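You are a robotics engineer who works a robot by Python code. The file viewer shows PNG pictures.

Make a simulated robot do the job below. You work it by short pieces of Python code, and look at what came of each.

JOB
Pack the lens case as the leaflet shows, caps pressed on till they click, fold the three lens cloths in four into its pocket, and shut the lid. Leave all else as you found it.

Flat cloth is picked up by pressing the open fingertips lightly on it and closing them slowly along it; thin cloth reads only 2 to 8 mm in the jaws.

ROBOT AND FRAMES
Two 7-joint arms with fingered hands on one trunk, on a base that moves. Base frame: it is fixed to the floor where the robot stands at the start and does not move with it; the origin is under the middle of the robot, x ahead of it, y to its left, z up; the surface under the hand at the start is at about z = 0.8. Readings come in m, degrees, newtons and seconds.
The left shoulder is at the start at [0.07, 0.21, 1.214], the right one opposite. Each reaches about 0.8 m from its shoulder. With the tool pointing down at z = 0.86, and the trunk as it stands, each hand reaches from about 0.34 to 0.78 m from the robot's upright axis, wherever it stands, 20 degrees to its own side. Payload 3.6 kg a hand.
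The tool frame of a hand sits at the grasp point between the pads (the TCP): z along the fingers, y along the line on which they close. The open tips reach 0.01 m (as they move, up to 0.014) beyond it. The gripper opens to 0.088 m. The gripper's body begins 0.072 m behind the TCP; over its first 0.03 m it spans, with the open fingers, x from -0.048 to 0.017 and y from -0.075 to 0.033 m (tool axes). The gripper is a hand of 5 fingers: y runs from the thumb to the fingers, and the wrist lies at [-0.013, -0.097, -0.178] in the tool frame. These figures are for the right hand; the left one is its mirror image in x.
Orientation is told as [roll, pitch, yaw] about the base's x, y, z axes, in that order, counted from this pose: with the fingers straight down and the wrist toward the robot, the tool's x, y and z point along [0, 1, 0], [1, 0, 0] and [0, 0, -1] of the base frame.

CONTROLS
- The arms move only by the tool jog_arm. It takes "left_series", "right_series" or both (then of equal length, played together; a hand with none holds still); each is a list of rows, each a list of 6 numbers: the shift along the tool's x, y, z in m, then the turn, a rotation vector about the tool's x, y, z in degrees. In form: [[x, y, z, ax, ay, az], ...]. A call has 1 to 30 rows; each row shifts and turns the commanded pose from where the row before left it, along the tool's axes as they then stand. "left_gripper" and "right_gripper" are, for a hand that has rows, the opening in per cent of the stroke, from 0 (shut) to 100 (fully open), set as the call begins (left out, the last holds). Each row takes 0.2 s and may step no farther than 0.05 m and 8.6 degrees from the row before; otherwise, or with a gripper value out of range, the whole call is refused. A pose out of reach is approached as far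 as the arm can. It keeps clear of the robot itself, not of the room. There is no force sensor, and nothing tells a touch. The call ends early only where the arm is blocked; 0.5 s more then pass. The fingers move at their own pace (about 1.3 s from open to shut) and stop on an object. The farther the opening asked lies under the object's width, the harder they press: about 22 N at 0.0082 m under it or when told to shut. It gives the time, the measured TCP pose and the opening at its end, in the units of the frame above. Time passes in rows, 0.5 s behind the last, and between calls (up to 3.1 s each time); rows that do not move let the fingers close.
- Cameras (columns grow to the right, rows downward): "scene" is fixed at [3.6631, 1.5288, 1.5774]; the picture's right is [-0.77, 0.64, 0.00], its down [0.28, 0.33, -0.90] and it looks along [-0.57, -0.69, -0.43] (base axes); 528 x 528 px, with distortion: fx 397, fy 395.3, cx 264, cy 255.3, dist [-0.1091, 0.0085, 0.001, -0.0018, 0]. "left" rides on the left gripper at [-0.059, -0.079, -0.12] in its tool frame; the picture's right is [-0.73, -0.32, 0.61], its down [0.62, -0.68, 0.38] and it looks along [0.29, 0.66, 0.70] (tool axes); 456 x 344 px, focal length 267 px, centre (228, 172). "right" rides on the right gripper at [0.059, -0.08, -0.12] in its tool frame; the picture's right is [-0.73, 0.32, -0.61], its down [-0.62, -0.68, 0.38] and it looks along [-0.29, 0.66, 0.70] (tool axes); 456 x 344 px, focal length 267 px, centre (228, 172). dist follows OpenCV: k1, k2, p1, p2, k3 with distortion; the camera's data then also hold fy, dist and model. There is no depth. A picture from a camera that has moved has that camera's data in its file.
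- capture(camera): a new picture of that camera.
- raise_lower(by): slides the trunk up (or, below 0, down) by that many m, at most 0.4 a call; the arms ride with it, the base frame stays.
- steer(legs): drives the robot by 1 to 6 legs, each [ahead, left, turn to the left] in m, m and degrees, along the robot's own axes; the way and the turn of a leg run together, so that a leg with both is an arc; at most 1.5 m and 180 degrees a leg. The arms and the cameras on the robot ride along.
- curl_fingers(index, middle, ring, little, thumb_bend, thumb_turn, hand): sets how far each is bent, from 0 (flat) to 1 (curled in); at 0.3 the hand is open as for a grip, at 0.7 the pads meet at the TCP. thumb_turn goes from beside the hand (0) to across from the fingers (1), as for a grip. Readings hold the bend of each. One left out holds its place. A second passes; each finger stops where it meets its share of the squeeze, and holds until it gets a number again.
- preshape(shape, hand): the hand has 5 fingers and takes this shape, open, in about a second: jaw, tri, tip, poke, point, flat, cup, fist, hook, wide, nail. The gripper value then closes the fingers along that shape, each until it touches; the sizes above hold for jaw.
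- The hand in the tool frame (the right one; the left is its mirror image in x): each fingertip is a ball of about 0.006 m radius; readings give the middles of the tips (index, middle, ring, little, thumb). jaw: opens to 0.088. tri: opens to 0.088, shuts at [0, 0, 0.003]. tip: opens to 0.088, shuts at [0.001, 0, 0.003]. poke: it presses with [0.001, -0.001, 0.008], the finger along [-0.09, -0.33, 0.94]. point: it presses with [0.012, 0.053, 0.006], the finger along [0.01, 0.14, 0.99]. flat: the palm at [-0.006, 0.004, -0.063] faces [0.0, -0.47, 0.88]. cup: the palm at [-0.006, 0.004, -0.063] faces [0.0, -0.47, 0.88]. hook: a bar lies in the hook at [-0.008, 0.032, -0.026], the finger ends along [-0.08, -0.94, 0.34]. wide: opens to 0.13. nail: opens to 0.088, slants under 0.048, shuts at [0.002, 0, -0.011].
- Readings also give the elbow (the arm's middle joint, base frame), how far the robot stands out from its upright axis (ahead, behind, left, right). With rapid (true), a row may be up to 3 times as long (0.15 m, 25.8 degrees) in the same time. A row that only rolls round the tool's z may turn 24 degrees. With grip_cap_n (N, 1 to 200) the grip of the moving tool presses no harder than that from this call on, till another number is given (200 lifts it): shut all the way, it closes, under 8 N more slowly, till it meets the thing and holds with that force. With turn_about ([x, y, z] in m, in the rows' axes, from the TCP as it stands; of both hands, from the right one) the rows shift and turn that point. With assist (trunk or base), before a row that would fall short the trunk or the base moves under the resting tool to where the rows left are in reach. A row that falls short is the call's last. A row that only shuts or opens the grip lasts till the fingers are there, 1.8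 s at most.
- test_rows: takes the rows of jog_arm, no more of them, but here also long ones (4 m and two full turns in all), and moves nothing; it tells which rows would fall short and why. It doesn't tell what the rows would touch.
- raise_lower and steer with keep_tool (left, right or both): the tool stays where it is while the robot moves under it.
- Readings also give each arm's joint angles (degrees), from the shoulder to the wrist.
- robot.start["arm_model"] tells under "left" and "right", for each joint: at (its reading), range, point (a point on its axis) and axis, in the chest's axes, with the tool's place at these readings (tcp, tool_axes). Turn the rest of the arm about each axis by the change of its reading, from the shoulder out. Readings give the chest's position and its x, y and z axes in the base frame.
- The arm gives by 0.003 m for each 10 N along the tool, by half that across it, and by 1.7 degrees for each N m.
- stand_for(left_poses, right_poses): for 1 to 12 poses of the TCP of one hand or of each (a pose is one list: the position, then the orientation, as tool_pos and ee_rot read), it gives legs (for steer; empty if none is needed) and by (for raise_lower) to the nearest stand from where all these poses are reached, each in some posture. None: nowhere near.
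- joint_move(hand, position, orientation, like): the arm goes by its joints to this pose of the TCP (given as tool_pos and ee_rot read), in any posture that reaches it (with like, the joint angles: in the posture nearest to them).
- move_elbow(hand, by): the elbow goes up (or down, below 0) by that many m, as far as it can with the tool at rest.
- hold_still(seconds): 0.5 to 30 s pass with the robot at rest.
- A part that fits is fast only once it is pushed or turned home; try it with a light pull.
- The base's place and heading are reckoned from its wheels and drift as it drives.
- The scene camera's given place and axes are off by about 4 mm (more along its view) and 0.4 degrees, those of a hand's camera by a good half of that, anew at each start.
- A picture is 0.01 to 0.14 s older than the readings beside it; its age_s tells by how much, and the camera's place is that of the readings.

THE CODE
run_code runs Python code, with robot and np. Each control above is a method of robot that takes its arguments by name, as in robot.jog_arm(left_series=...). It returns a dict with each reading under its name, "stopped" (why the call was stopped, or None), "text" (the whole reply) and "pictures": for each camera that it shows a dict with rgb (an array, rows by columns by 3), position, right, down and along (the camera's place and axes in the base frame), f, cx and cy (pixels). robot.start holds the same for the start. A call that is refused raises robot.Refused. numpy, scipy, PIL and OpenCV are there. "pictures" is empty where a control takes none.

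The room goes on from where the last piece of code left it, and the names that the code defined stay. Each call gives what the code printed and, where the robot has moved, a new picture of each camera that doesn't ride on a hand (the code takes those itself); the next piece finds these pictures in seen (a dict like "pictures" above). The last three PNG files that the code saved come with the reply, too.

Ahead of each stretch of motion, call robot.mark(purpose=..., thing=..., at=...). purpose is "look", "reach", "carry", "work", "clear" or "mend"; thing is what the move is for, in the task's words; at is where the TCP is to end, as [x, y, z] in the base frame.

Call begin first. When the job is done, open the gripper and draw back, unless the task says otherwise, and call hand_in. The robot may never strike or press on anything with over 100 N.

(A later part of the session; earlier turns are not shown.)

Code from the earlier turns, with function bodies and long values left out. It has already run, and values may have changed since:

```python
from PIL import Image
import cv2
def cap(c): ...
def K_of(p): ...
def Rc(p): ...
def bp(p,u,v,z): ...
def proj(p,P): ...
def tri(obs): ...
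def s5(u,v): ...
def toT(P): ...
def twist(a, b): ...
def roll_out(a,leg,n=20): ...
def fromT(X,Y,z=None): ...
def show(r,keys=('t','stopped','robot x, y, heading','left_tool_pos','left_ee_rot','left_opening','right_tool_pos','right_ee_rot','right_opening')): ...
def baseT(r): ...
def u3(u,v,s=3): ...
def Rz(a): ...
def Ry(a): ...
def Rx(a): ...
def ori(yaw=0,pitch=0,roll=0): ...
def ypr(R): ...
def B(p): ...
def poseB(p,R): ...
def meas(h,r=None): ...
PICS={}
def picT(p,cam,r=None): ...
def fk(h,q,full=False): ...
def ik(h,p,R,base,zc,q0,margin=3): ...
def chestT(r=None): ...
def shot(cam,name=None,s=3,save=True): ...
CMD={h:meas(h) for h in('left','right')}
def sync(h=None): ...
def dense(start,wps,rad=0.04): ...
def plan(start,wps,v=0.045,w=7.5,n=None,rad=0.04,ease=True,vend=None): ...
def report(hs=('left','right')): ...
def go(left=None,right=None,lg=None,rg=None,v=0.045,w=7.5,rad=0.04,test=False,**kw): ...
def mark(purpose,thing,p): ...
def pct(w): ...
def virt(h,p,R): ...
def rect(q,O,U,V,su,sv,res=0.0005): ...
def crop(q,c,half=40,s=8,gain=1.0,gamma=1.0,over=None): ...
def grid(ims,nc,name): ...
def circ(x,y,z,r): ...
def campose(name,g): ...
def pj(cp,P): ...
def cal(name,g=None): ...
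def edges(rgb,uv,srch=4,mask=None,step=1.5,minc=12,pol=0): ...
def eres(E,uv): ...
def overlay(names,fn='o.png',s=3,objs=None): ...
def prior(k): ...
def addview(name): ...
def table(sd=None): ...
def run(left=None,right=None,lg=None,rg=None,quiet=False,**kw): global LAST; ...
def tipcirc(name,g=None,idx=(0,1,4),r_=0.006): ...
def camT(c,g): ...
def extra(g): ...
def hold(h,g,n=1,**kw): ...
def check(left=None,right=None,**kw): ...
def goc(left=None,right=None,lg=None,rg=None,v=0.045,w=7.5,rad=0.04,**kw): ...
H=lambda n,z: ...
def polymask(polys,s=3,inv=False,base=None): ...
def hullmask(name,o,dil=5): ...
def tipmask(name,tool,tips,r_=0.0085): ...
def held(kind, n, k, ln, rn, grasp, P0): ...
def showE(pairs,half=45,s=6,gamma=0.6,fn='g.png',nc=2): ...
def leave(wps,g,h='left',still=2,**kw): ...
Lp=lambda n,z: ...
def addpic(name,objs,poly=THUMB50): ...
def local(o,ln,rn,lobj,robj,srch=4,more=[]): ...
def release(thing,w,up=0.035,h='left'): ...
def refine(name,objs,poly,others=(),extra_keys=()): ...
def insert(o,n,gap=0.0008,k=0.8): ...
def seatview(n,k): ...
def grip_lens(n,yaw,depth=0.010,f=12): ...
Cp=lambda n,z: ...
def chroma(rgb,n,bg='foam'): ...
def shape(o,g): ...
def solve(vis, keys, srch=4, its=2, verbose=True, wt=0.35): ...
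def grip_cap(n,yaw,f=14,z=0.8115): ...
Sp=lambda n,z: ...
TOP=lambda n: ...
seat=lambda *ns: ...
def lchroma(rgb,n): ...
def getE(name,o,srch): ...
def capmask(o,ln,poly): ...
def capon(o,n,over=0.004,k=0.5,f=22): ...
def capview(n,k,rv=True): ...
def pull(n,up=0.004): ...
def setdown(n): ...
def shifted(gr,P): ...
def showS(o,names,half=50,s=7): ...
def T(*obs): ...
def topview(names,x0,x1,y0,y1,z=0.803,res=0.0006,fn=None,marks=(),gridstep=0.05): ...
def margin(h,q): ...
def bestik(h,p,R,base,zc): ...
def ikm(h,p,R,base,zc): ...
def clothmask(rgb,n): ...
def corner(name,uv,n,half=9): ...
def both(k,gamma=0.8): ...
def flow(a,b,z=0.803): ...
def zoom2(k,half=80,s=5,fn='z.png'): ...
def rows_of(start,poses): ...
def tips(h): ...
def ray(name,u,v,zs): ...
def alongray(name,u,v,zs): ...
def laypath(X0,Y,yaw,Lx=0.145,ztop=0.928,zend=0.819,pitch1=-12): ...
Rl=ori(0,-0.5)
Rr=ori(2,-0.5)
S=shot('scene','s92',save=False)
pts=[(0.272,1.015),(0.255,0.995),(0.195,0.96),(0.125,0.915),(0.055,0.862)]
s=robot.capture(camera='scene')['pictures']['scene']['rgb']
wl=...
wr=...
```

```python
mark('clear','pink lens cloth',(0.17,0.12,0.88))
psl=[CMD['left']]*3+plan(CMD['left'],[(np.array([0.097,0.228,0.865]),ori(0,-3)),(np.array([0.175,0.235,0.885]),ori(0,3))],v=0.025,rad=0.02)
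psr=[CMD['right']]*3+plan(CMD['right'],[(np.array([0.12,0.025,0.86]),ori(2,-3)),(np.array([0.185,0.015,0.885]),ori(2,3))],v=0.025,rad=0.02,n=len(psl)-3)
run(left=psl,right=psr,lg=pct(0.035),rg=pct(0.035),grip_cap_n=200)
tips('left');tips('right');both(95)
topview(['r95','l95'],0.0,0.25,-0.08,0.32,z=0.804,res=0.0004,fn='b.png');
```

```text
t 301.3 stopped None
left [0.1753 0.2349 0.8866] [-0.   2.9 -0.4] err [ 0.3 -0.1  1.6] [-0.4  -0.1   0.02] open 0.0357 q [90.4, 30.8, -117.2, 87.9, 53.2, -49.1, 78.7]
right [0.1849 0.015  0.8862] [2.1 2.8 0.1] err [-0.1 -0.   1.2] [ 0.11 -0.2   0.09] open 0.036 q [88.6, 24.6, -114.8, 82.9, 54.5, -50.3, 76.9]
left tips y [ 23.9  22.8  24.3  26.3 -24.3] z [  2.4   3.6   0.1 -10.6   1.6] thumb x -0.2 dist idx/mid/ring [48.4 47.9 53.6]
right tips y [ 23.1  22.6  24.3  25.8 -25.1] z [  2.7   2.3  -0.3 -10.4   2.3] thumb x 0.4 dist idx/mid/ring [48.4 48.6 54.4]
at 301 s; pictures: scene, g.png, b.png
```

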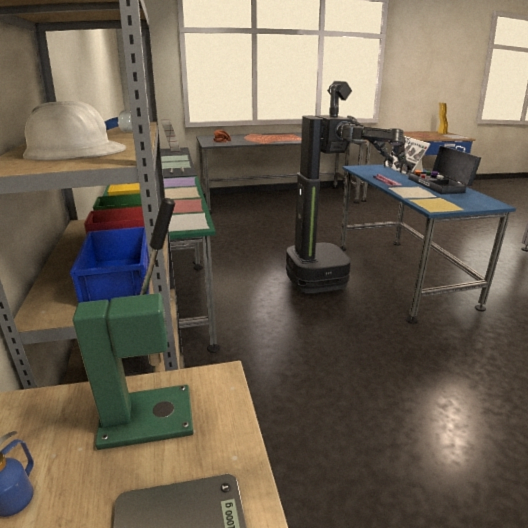

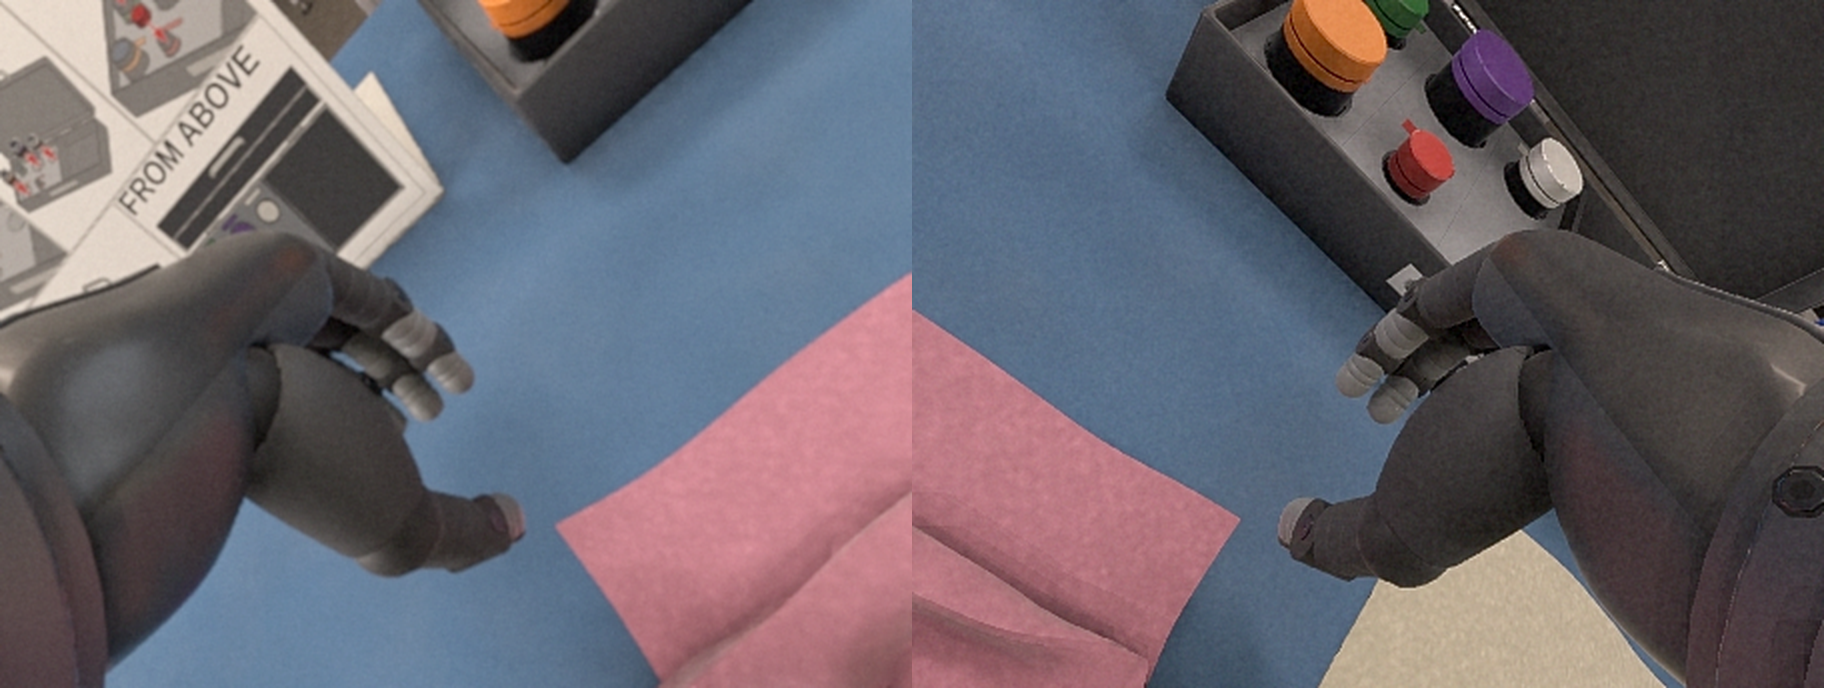

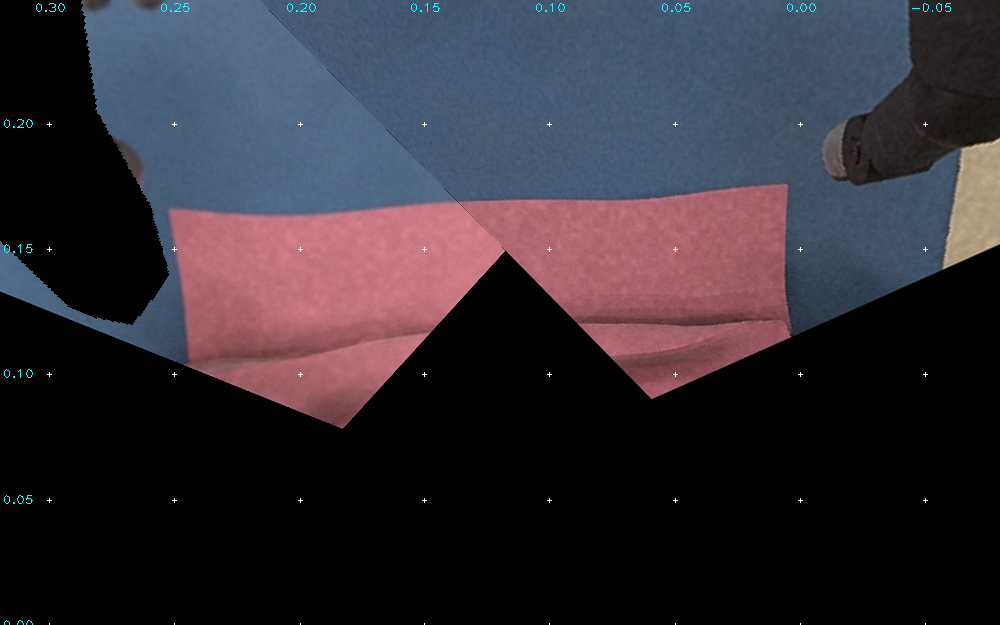

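```python
mark('mend','pink lens cloth',(0.095,0.12,0.85))
goc(left=[(np.array([0.092,0.218,0.855]),ori(0,-0.5))],right=[(np.array([0.105,0.035,0.855]),ori(2,-0.5))],lg=0,rg=0,v=0.025,grip_cap_n=14)
tips('left');tips('right');both(96)
topview(['r96','l96'],0.0,0.25,-0.08,0.32,z=0.806,res=0.0004,fn='b.png');
```

```text
t 302.9 stopped None
left [0.092  0.2178 0.8556] [ 0.1 -0.5 -0.3] err [-0.  -0.2  0.6] [-0.3 -0.   0.1] open 0.0003 q [85.6, 34.9, -119.1, 106.9, 32.4, -59.4, 99.0]
right [0.1048 0.0344 0.8558] [ 2.1 -0.6  0. ] err [-0.2 -0.6  0.8] [ 0.  -0.1  0.1] open 0.0 q [85.4, 27.3, -118.1, 101.3, 35.3, -59.4, 98.3]
left tips y [ 2.1  3.7  1.5  4.7 -8.9] z [  3.2   2.9   1.1 -10.4   1.7] thumb x 0.4 dist idx/mid/ring [12.4 15.1 24.5]
right tips y [ 6.4  2.   3.2  5.2 -8.1] z [  2.7   3.3  -0.2 -10.1   1.8] thumb x -0.1 dist idx/mid/ring [15.2 13.2 26.8]
at 303 s; pictures: scene, g.png, b.png
```

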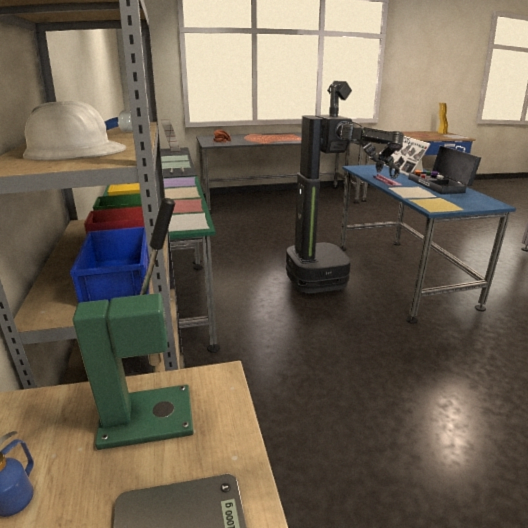

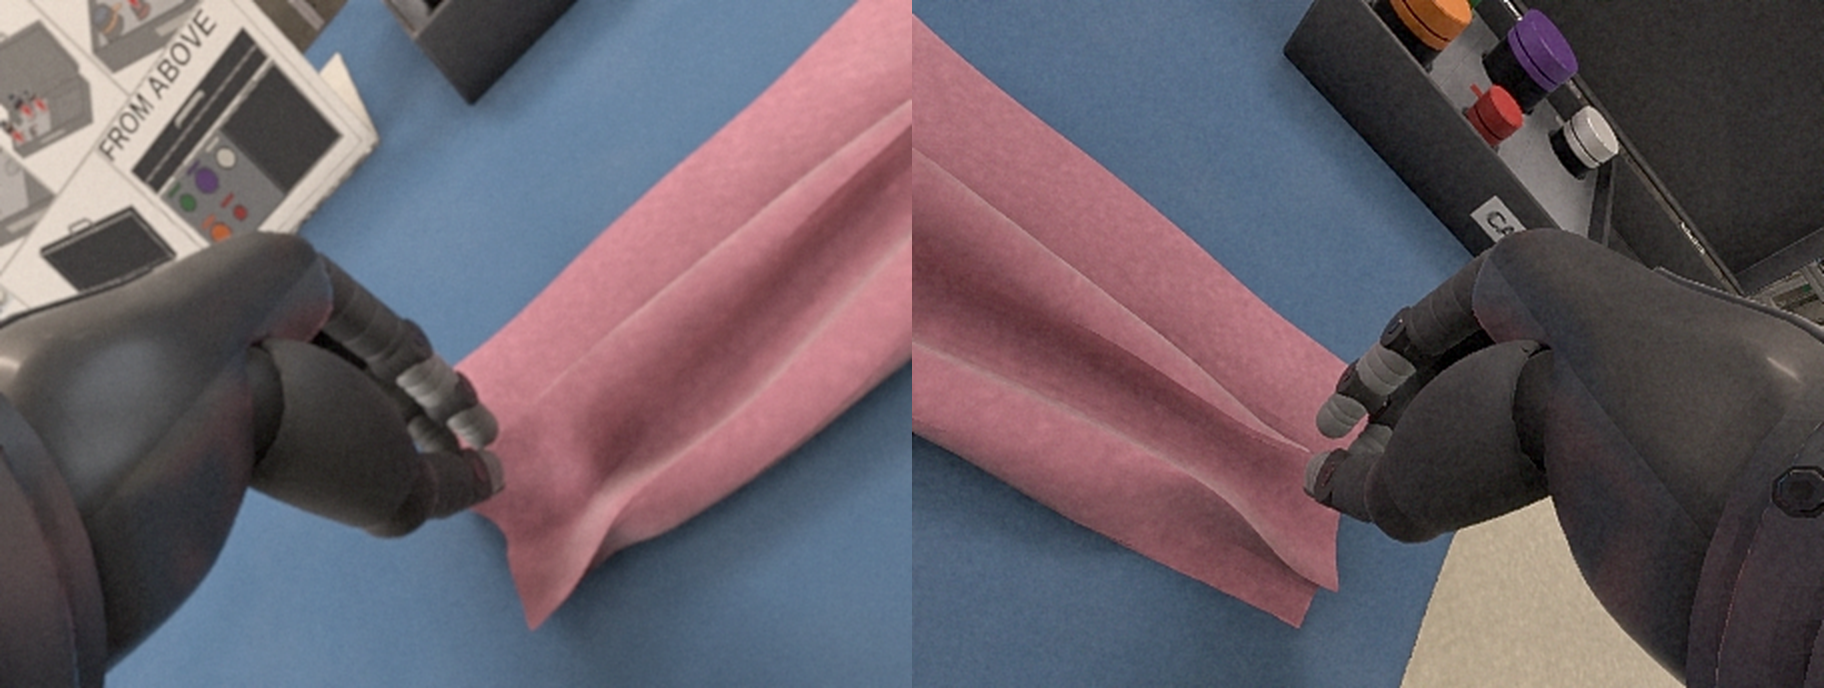

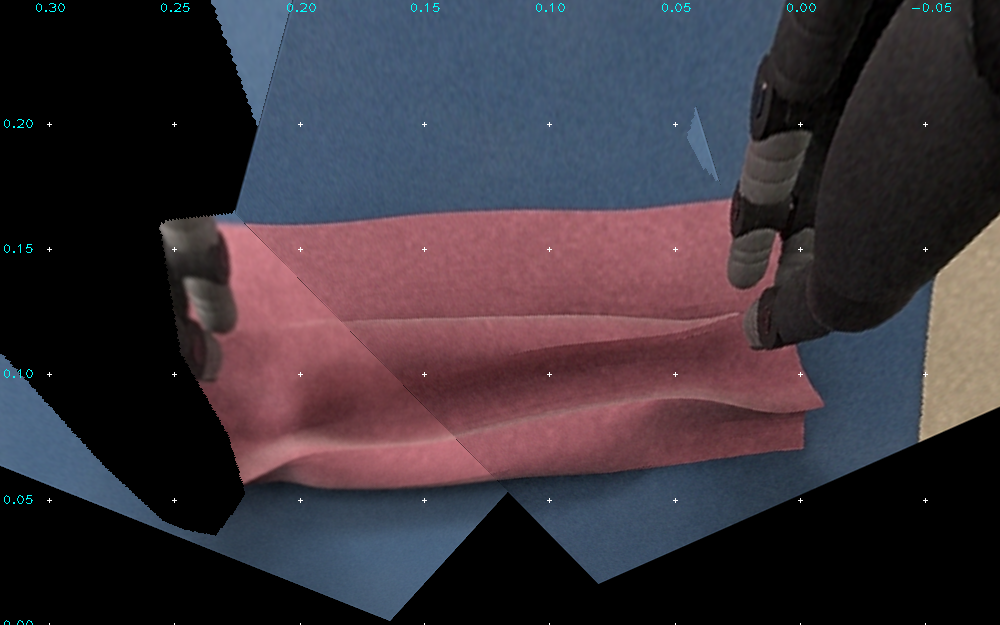

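```python
mark('mend','pink lens cloth',(0.035,0.12,0.809))
Rl=ori(0,-0.5);Rr=ori(2,-0.5)
zl=0.8095
goc(left=[(np.array([0.100,0.215,0.825]),Rl),(np.array([0.095,0.215,zl]),Rl),(np.array([0.030,0.215,zl]),Rl)],
    right=[(np.array([0.110,0.037,0.825]),Rr),(np.array([0.105,0.037,zl]),Rr),(np.array([0.040,0.037,zl]),Rr)],v=0.013,rad=0.004)
tips('left');tips('right');both(97)
topview(['r97','l97'],-0.05,0.25,-0.08,0.32,z=0.805,res=0.0004,fn='b.png');
```

```text
t 305.4 stopped None
left [0.0304 0.2152 0.8104] [ 0.1 -0.5 -0.3] err [0.4 0.2 0.9] [-0.3 -0.   0.1] open 0.0 q [77.4, 36.1, -120.6, 113.5, 20.4, -65.8, 107.3]
right [0.0405 0.0371 0.8115] [ 2.1 -0.8  0.1] err [0.5 0.1 2. ] [ 0.11 -0.3   0.1 ] open 0.0 q [77.8, 28.3, -119.9, 109.1, 23.4, -66.4, 107.4]
left tips y [-2.4  0.5 -1.7  0.   4. ] z [  1.8   2.9   0.3 -11.1  -1. ] thumb x -0.4 dist idx/mid/ring [ 9.5 11.3 23.9]
right tips y [ 4.3 -1.5 -1.6 -0.2  0.5] z [  4.5   3.5  -0.1 -10.    1.1] thumb x 0.7 dist idx/mid/ring [ 6.4 11.  23.8]
at 306 s; pictures: scene, g.png, b.png
```

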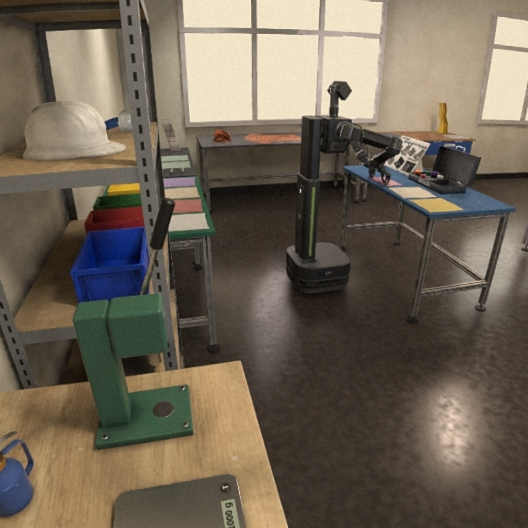

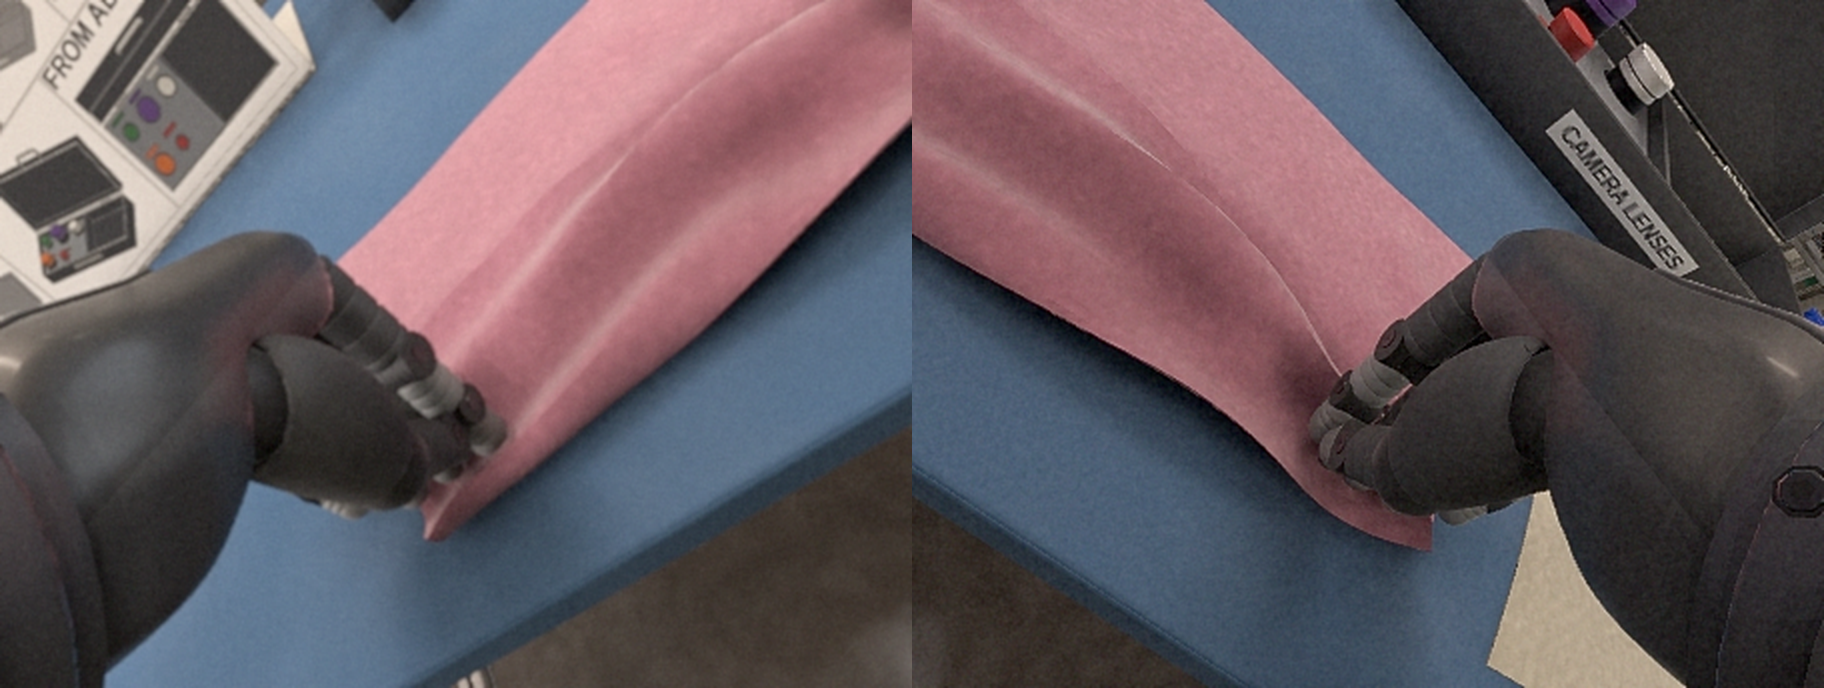

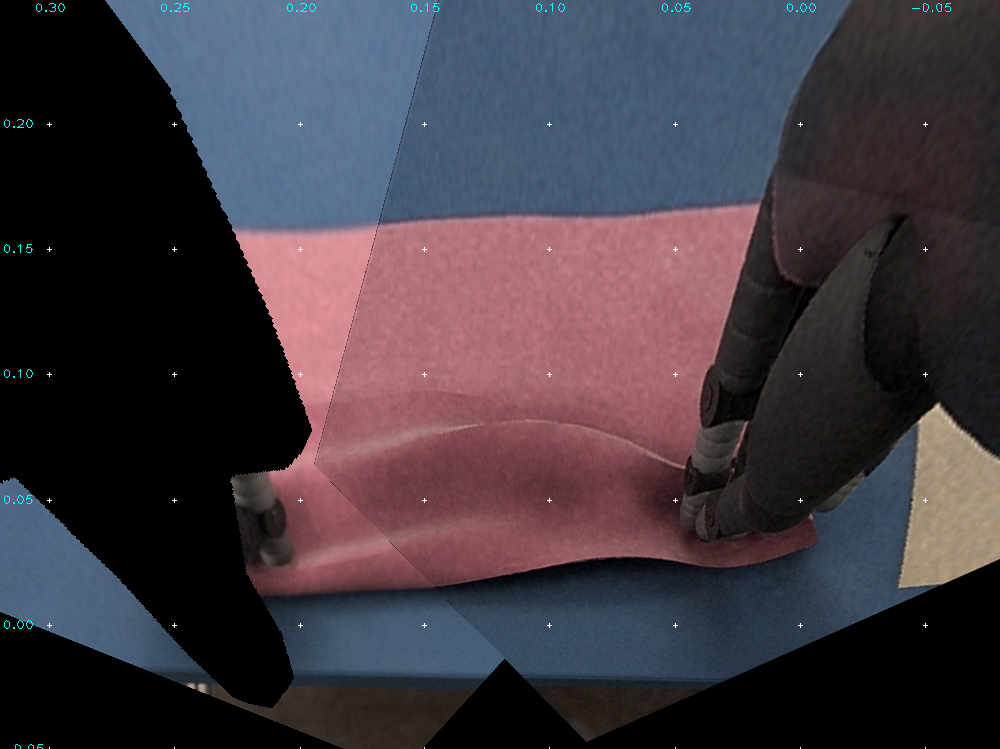

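```python
def enh(im,fn=None,s=3):
    g=cv2.cvtColor(im,cv2.COLOR_RGB2GRAY).astype(np.float32)
    g=cv2.GaussianBlur(g,(0,0),0.8)
    d=g-cv2.GaussianBlur(g,(0,0),6)
    o=np.clip(128+d*12+(g-g.mean())*1.0,0,255).astype(np.uint8)
    o=cv2.resize(o,None,fx=s,fy=s,interpolation=cv2.INTER_CUBIC)
    o=np.stack([o]*3,-1)
    if fn: Image.fromarray(o).save(fn)
    return o
enh(PICS['l97']['rgb'][:300,150:],'a.png',4);enh(PICS['r97']['rgb'][:300,:306],'b.png',4);
s=robot.capture(camera='scene')['pictures']['scene']['rgb']
Image.fromarray(s[160:200,365:420]).resize((1100,800),Image.BICUBIC).save('c.png')
```

```text
at 308 s; pictures: a.png, b.png, c.png
```

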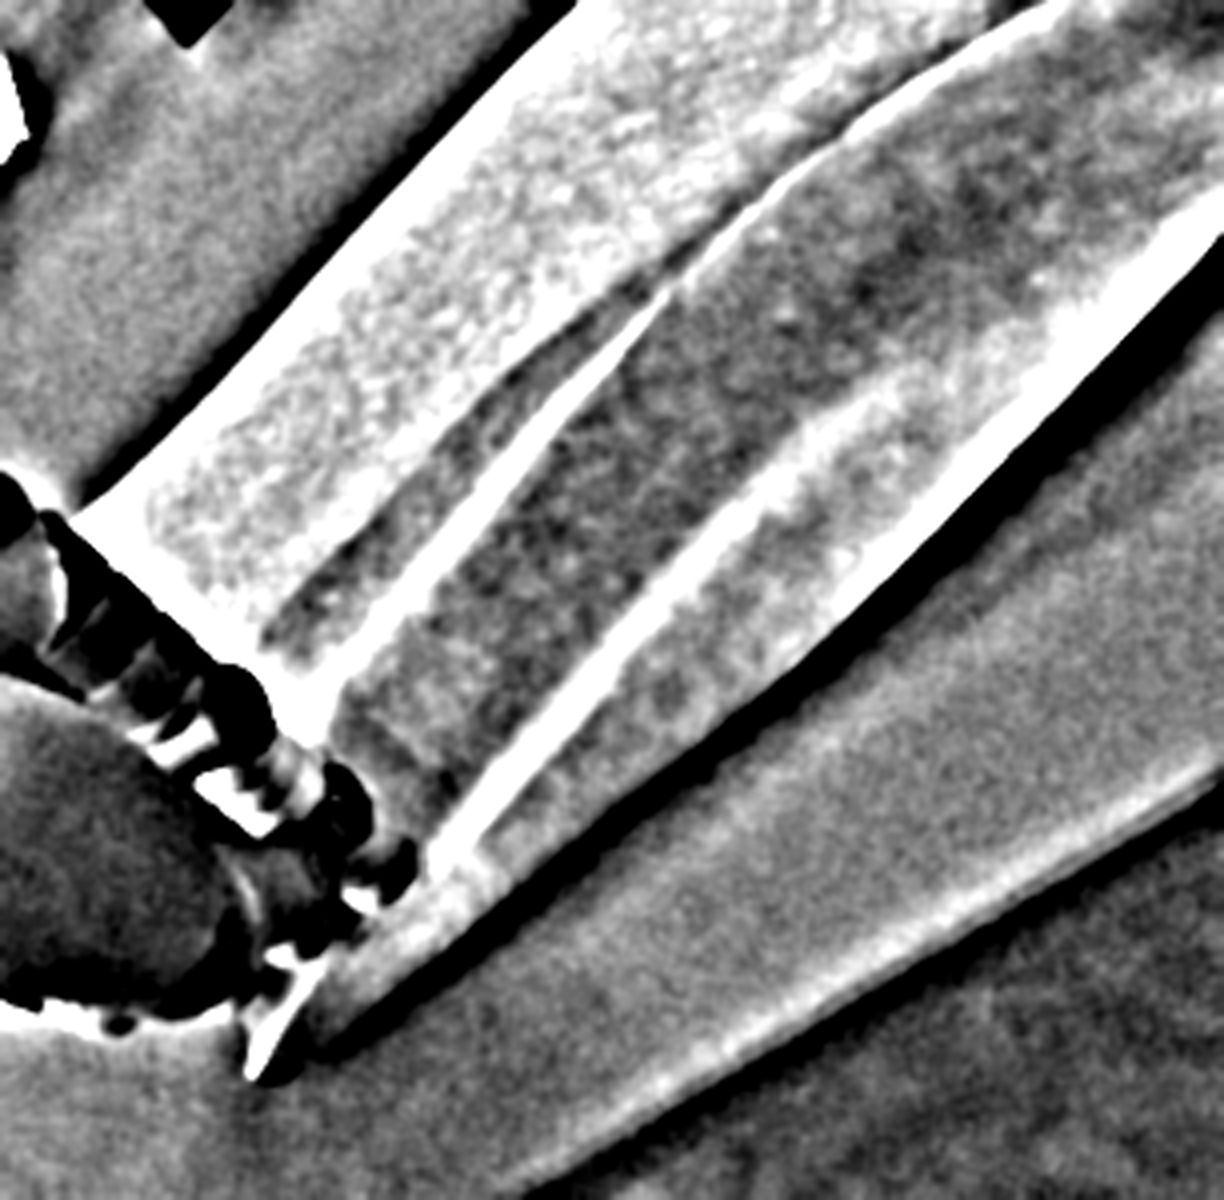

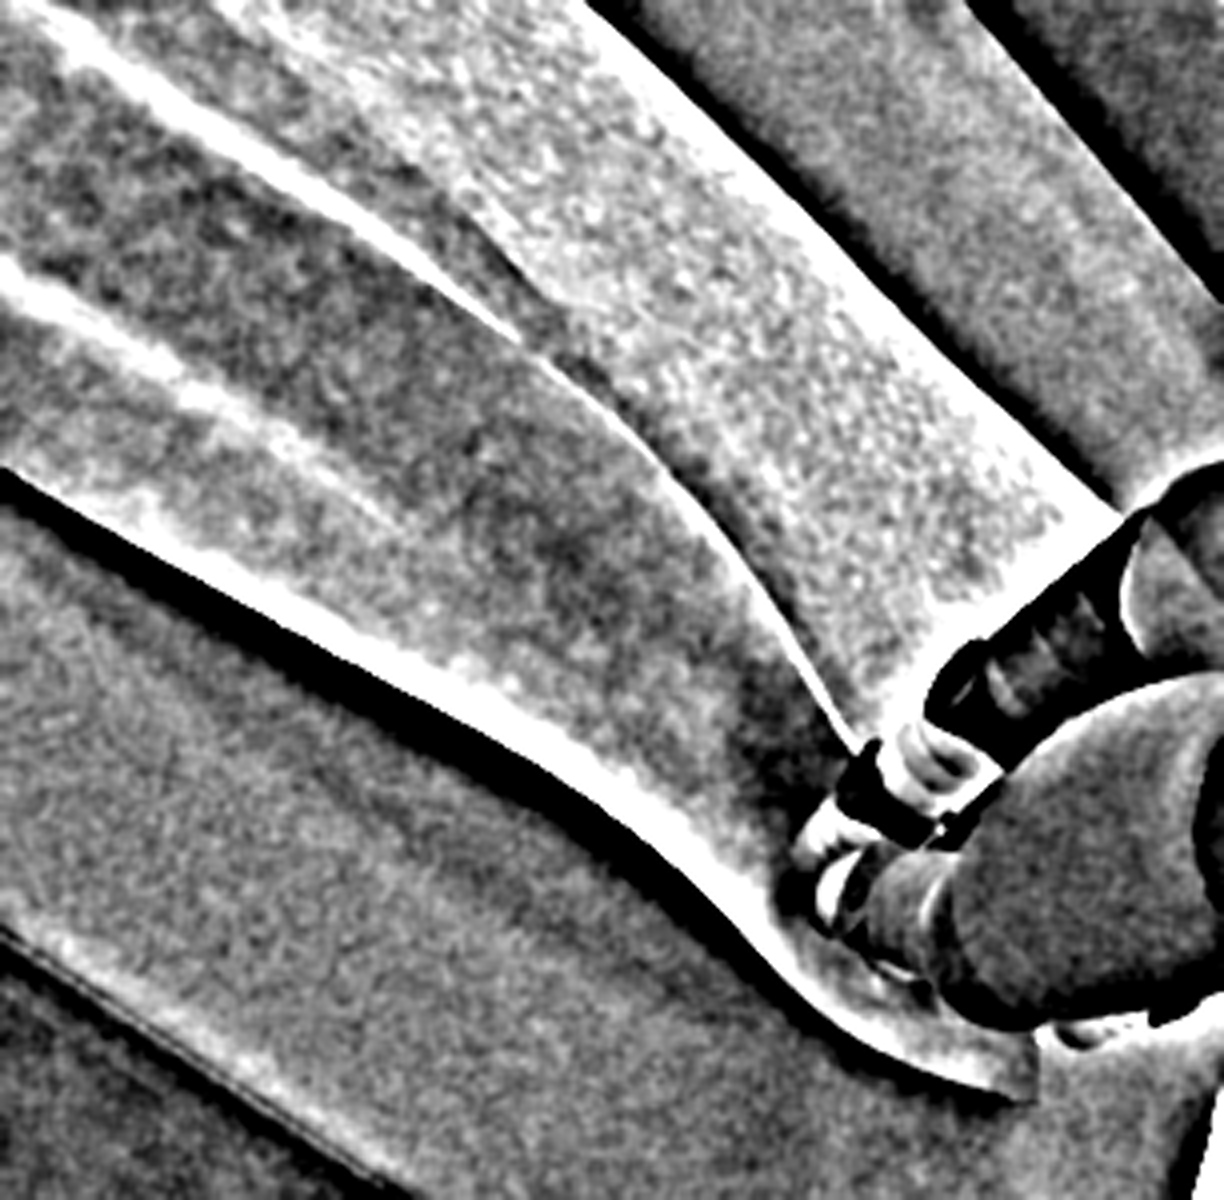

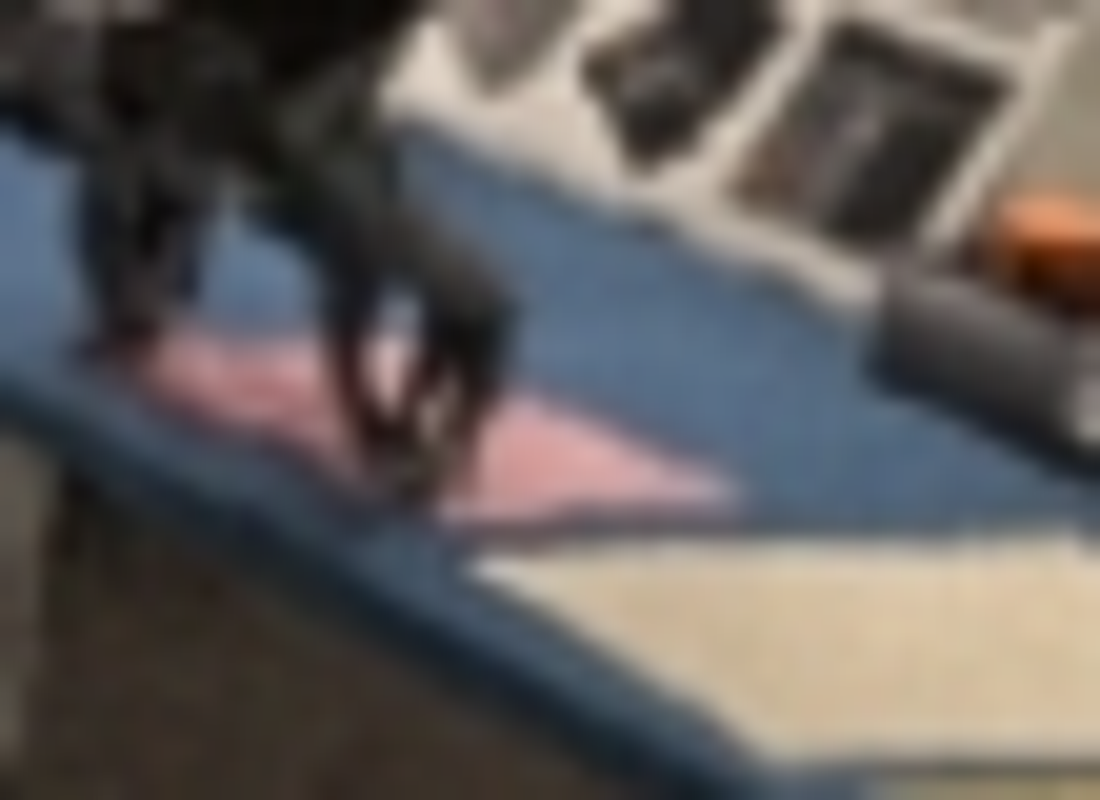

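```python
mark('mend','pink lens cloth',(0.08,0.12,0.85))
goc(left=[(np.array([0.032,0.215,0.84]),Rl),(np.array([0.075,0.22,0.855]),Rl)],right=[(np.array([0.042,0.037,0.84]),Rr),(np.array([0.085,0.0,0.86]),Rr)],v=0.02,rad=0.015)
both(98)
topview(['r98','l98'],-0.05,0.25,-0.08,0.32,z=0.805,res=0.0004,fn='b.png');
grid([enh(PICS['l98']['rgb'][100:344,200:456],None,3),enh(PICS['r98']['rgb'][100:344,:256],None,3)],2,'a.png')
```

```text
t 309.6 stopped None
left [0.0744 0.22   0.8562] [ 0.1 -0.5 -0.3] err [-0.6 -0.   1.2] [-0.3 -0.   0.1] open 0.0 q [85.5, 36.5, -119.4, 111.0, 30.6, -61.6, 100.7]
right [ 0.0853 -0.0004  0.8612] [ 2.1 -0.6  0.1] err [ 0.3 -0.4  1.2] [ 0.1 -0.1  0.1] open 0.0 q [86.0, 34.8, -118.6, 108.7, 32.4, -60.2, 98.0]
at 310 s; pictures: scene, g.png, b.png, a.png
```

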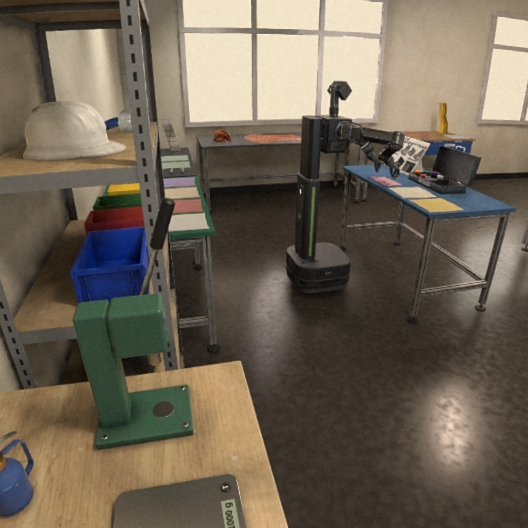

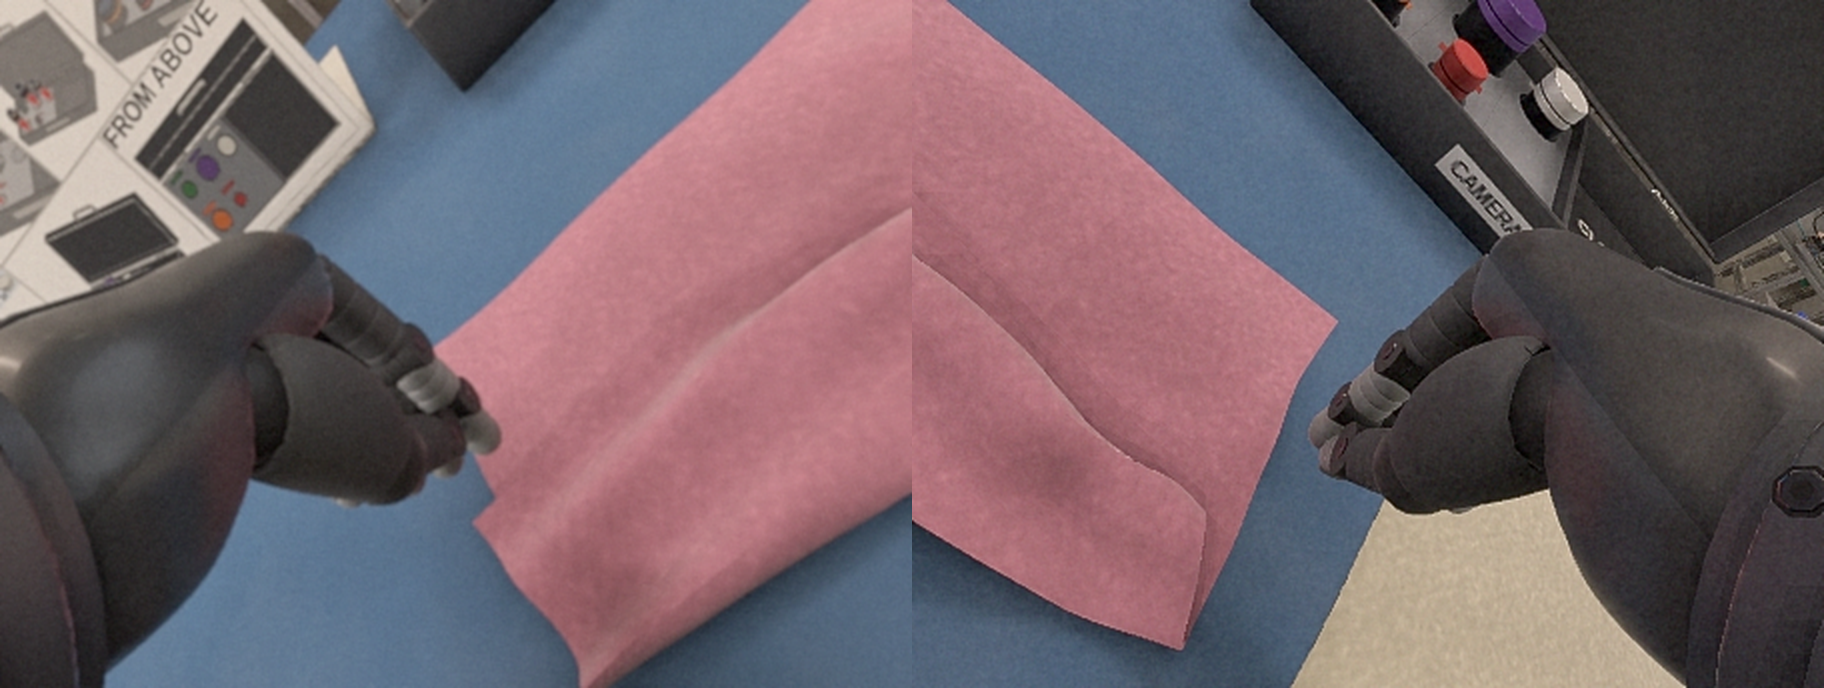

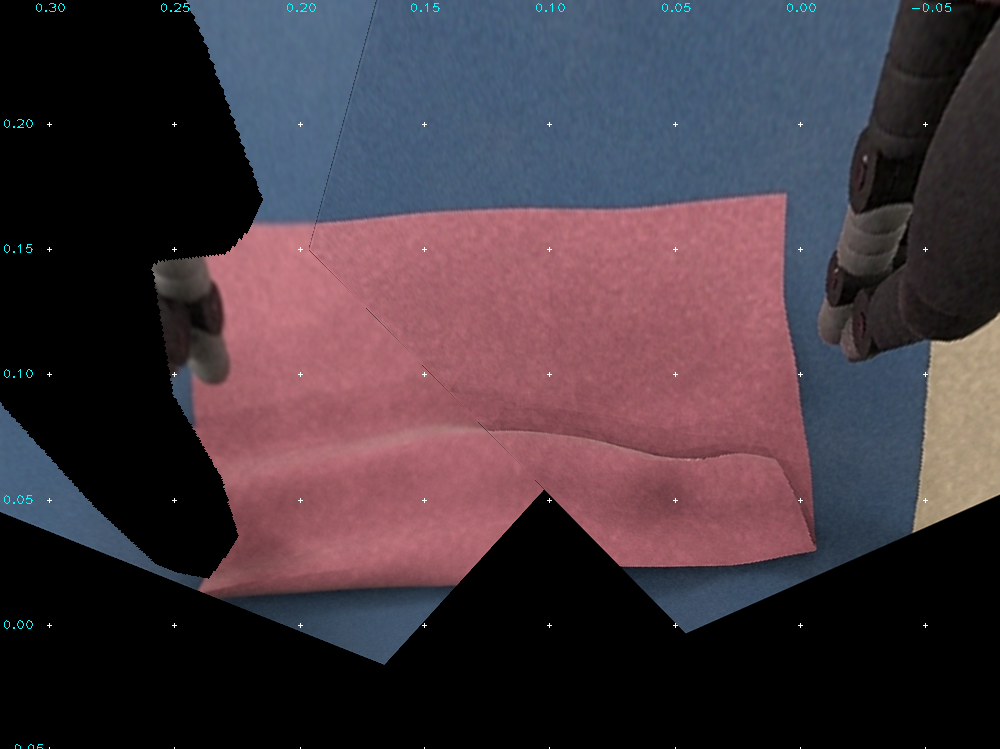

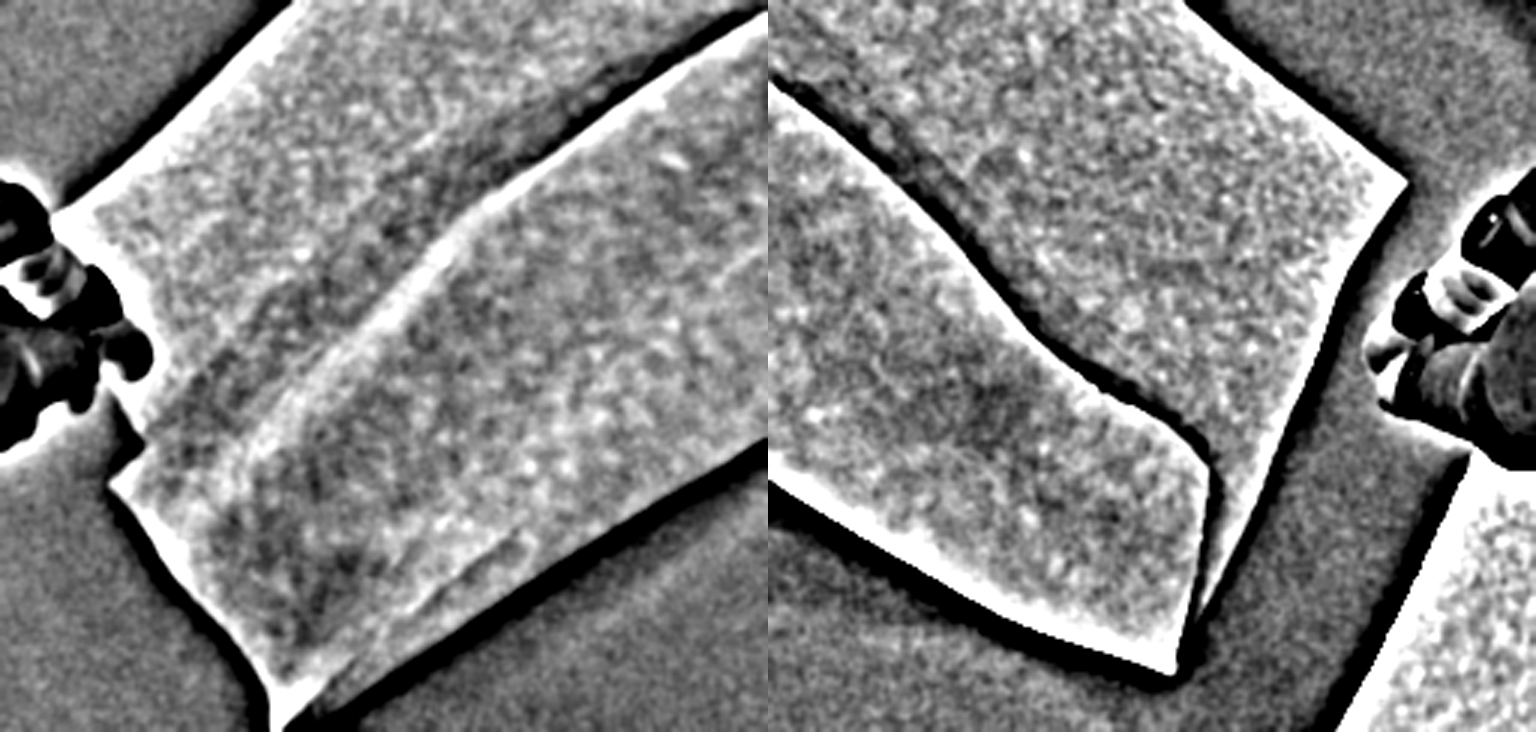

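```python
Rr=ori(2,-2);pr=np.array([0.058,0.034,0.8135])
mark('mend','pink lens cloth',pr)
goc(right=[(pr+[0.002,-0.004,0.022],Rr),(pr,Rr)],rg=pct(0.04),v=0.014,rad=0.01)
tips('right');shot('right','r99a',save=False)
run(right=[(pr,Rr)]*6,rg=0,grip_cap_n=14)
tips('right');shot('right','r99b',save=False)
grid([crop(PICS[n],(195,220),100,4,gamma=1.1,gain=1.15) for n in ('r99a','r99b')],2,'c.png')
```

```text
t 311.9 stopped None
right [0.058  0.0336 0.8146] [ 2.  -2.1 -0.1] err [-0.  -0.4  1.1] [-0.1 -0.1 -0. ] open 0.0399 q [78.2, 28.4, -119.3, 106.9, 23.3, -65.0, 106.1]
right tips y [ 26.   26.4  26.2  28.8 -26.8] z [ 4.1  2.5  0.  -9.9  2.1] thumb x -0.2 dist idx/mid/ring [53.1 53.9 57.5]
t 314.1 stopped None
right [0.0578 0.0334 0.8147] [ 2.  -2.1 -0.1] err [-0.2 -0.6  1.2] [-0.1 -0.1 -0. ] open 0.0 q [78.2, 28.4, -119.3, 106.9, 23.3, -64.9, 106.1]
right tips y [ 2.6  2.7 -1.9  0.8 -8.6] z [  3.3   4.5   1.3 -10.2   3.5] thumb x -0.7 dist idx/mid/ring [12.  13.8 23. ]
at 314 s; pictures: scene, c.png
```

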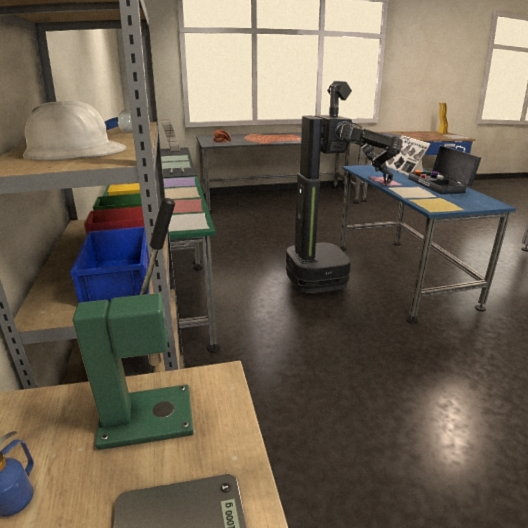

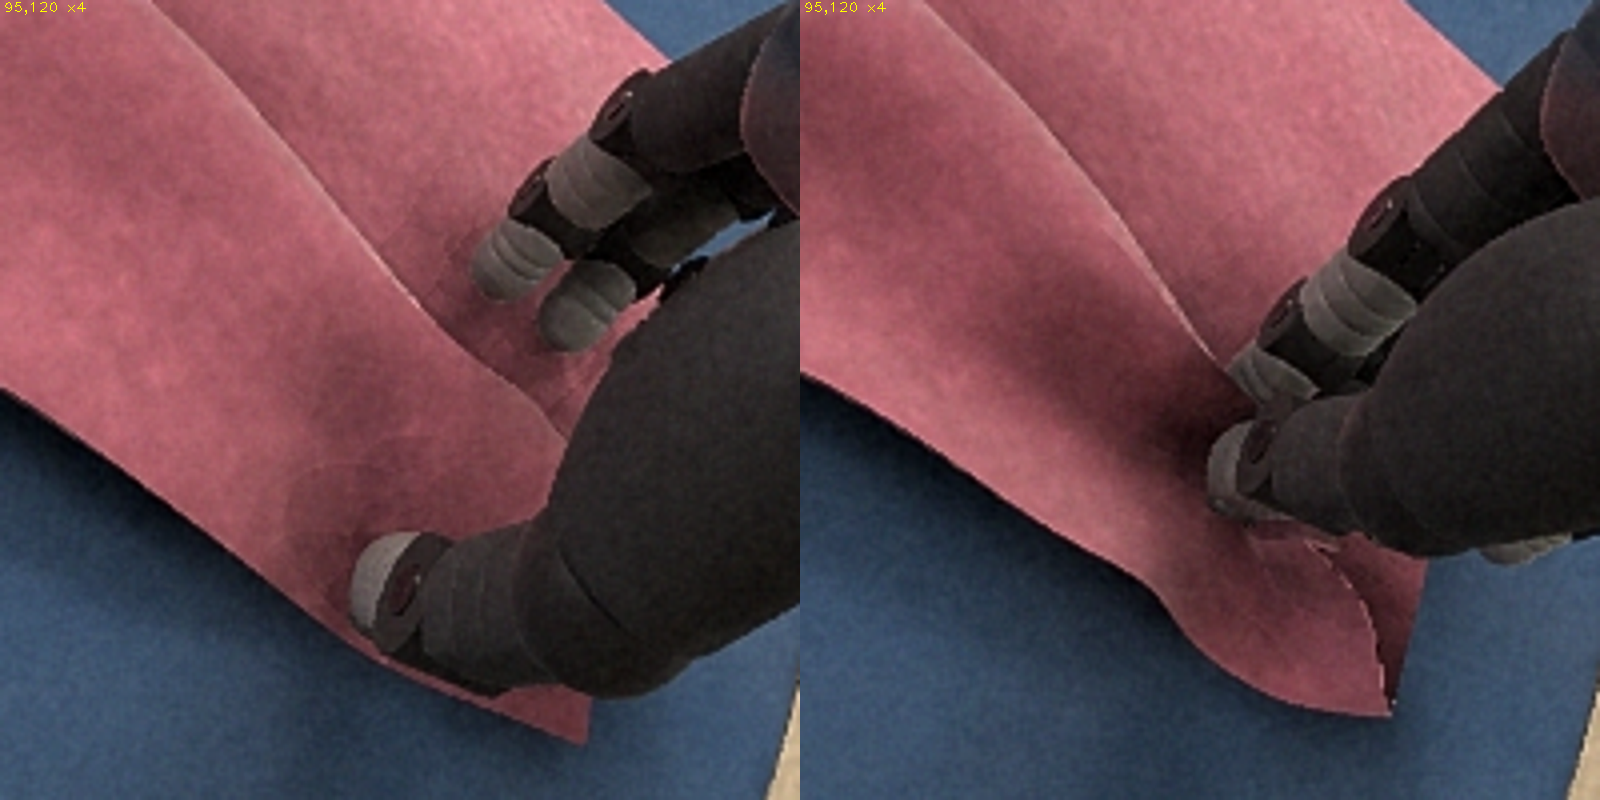

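```python
mark('mend','pink lens cloth',(0.07,0.03,0.865))
goc(right=[(pr+[0,0,0.012],Rr),(np.array([0.07,0.03,0.865]),ori(2,-10))],v=0.016,rad=0.01)
tips('right');both(100)
s=robot.capture(camera='scene')['pictures']['scene']['rgb']
Image.fromarray(s[160:200,365:420]).resize((1100,800),Image.BICUBIC).save('c.png')
```

```text
t 315.8 stopped None
right [0.0697 0.0296 0.8654] [  2.2 -10.   -0.1] err [-0.3 -0.4  0.4] [-0.1  -0.    0.18] open 0.0 q [82.3, 31.4, -118.6, 114.1, 18.0, -70.7, 108.2]
right tips y [ 1.8  1.  -1.9  0.8 -8.6] z [  3.2   4.3   1.3 -10.2   3.5] thumb x -0.7 dist idx/mid/ring [11.6 12.  23. ]
at 317 s; pictures: scene, g.png, c.png
```

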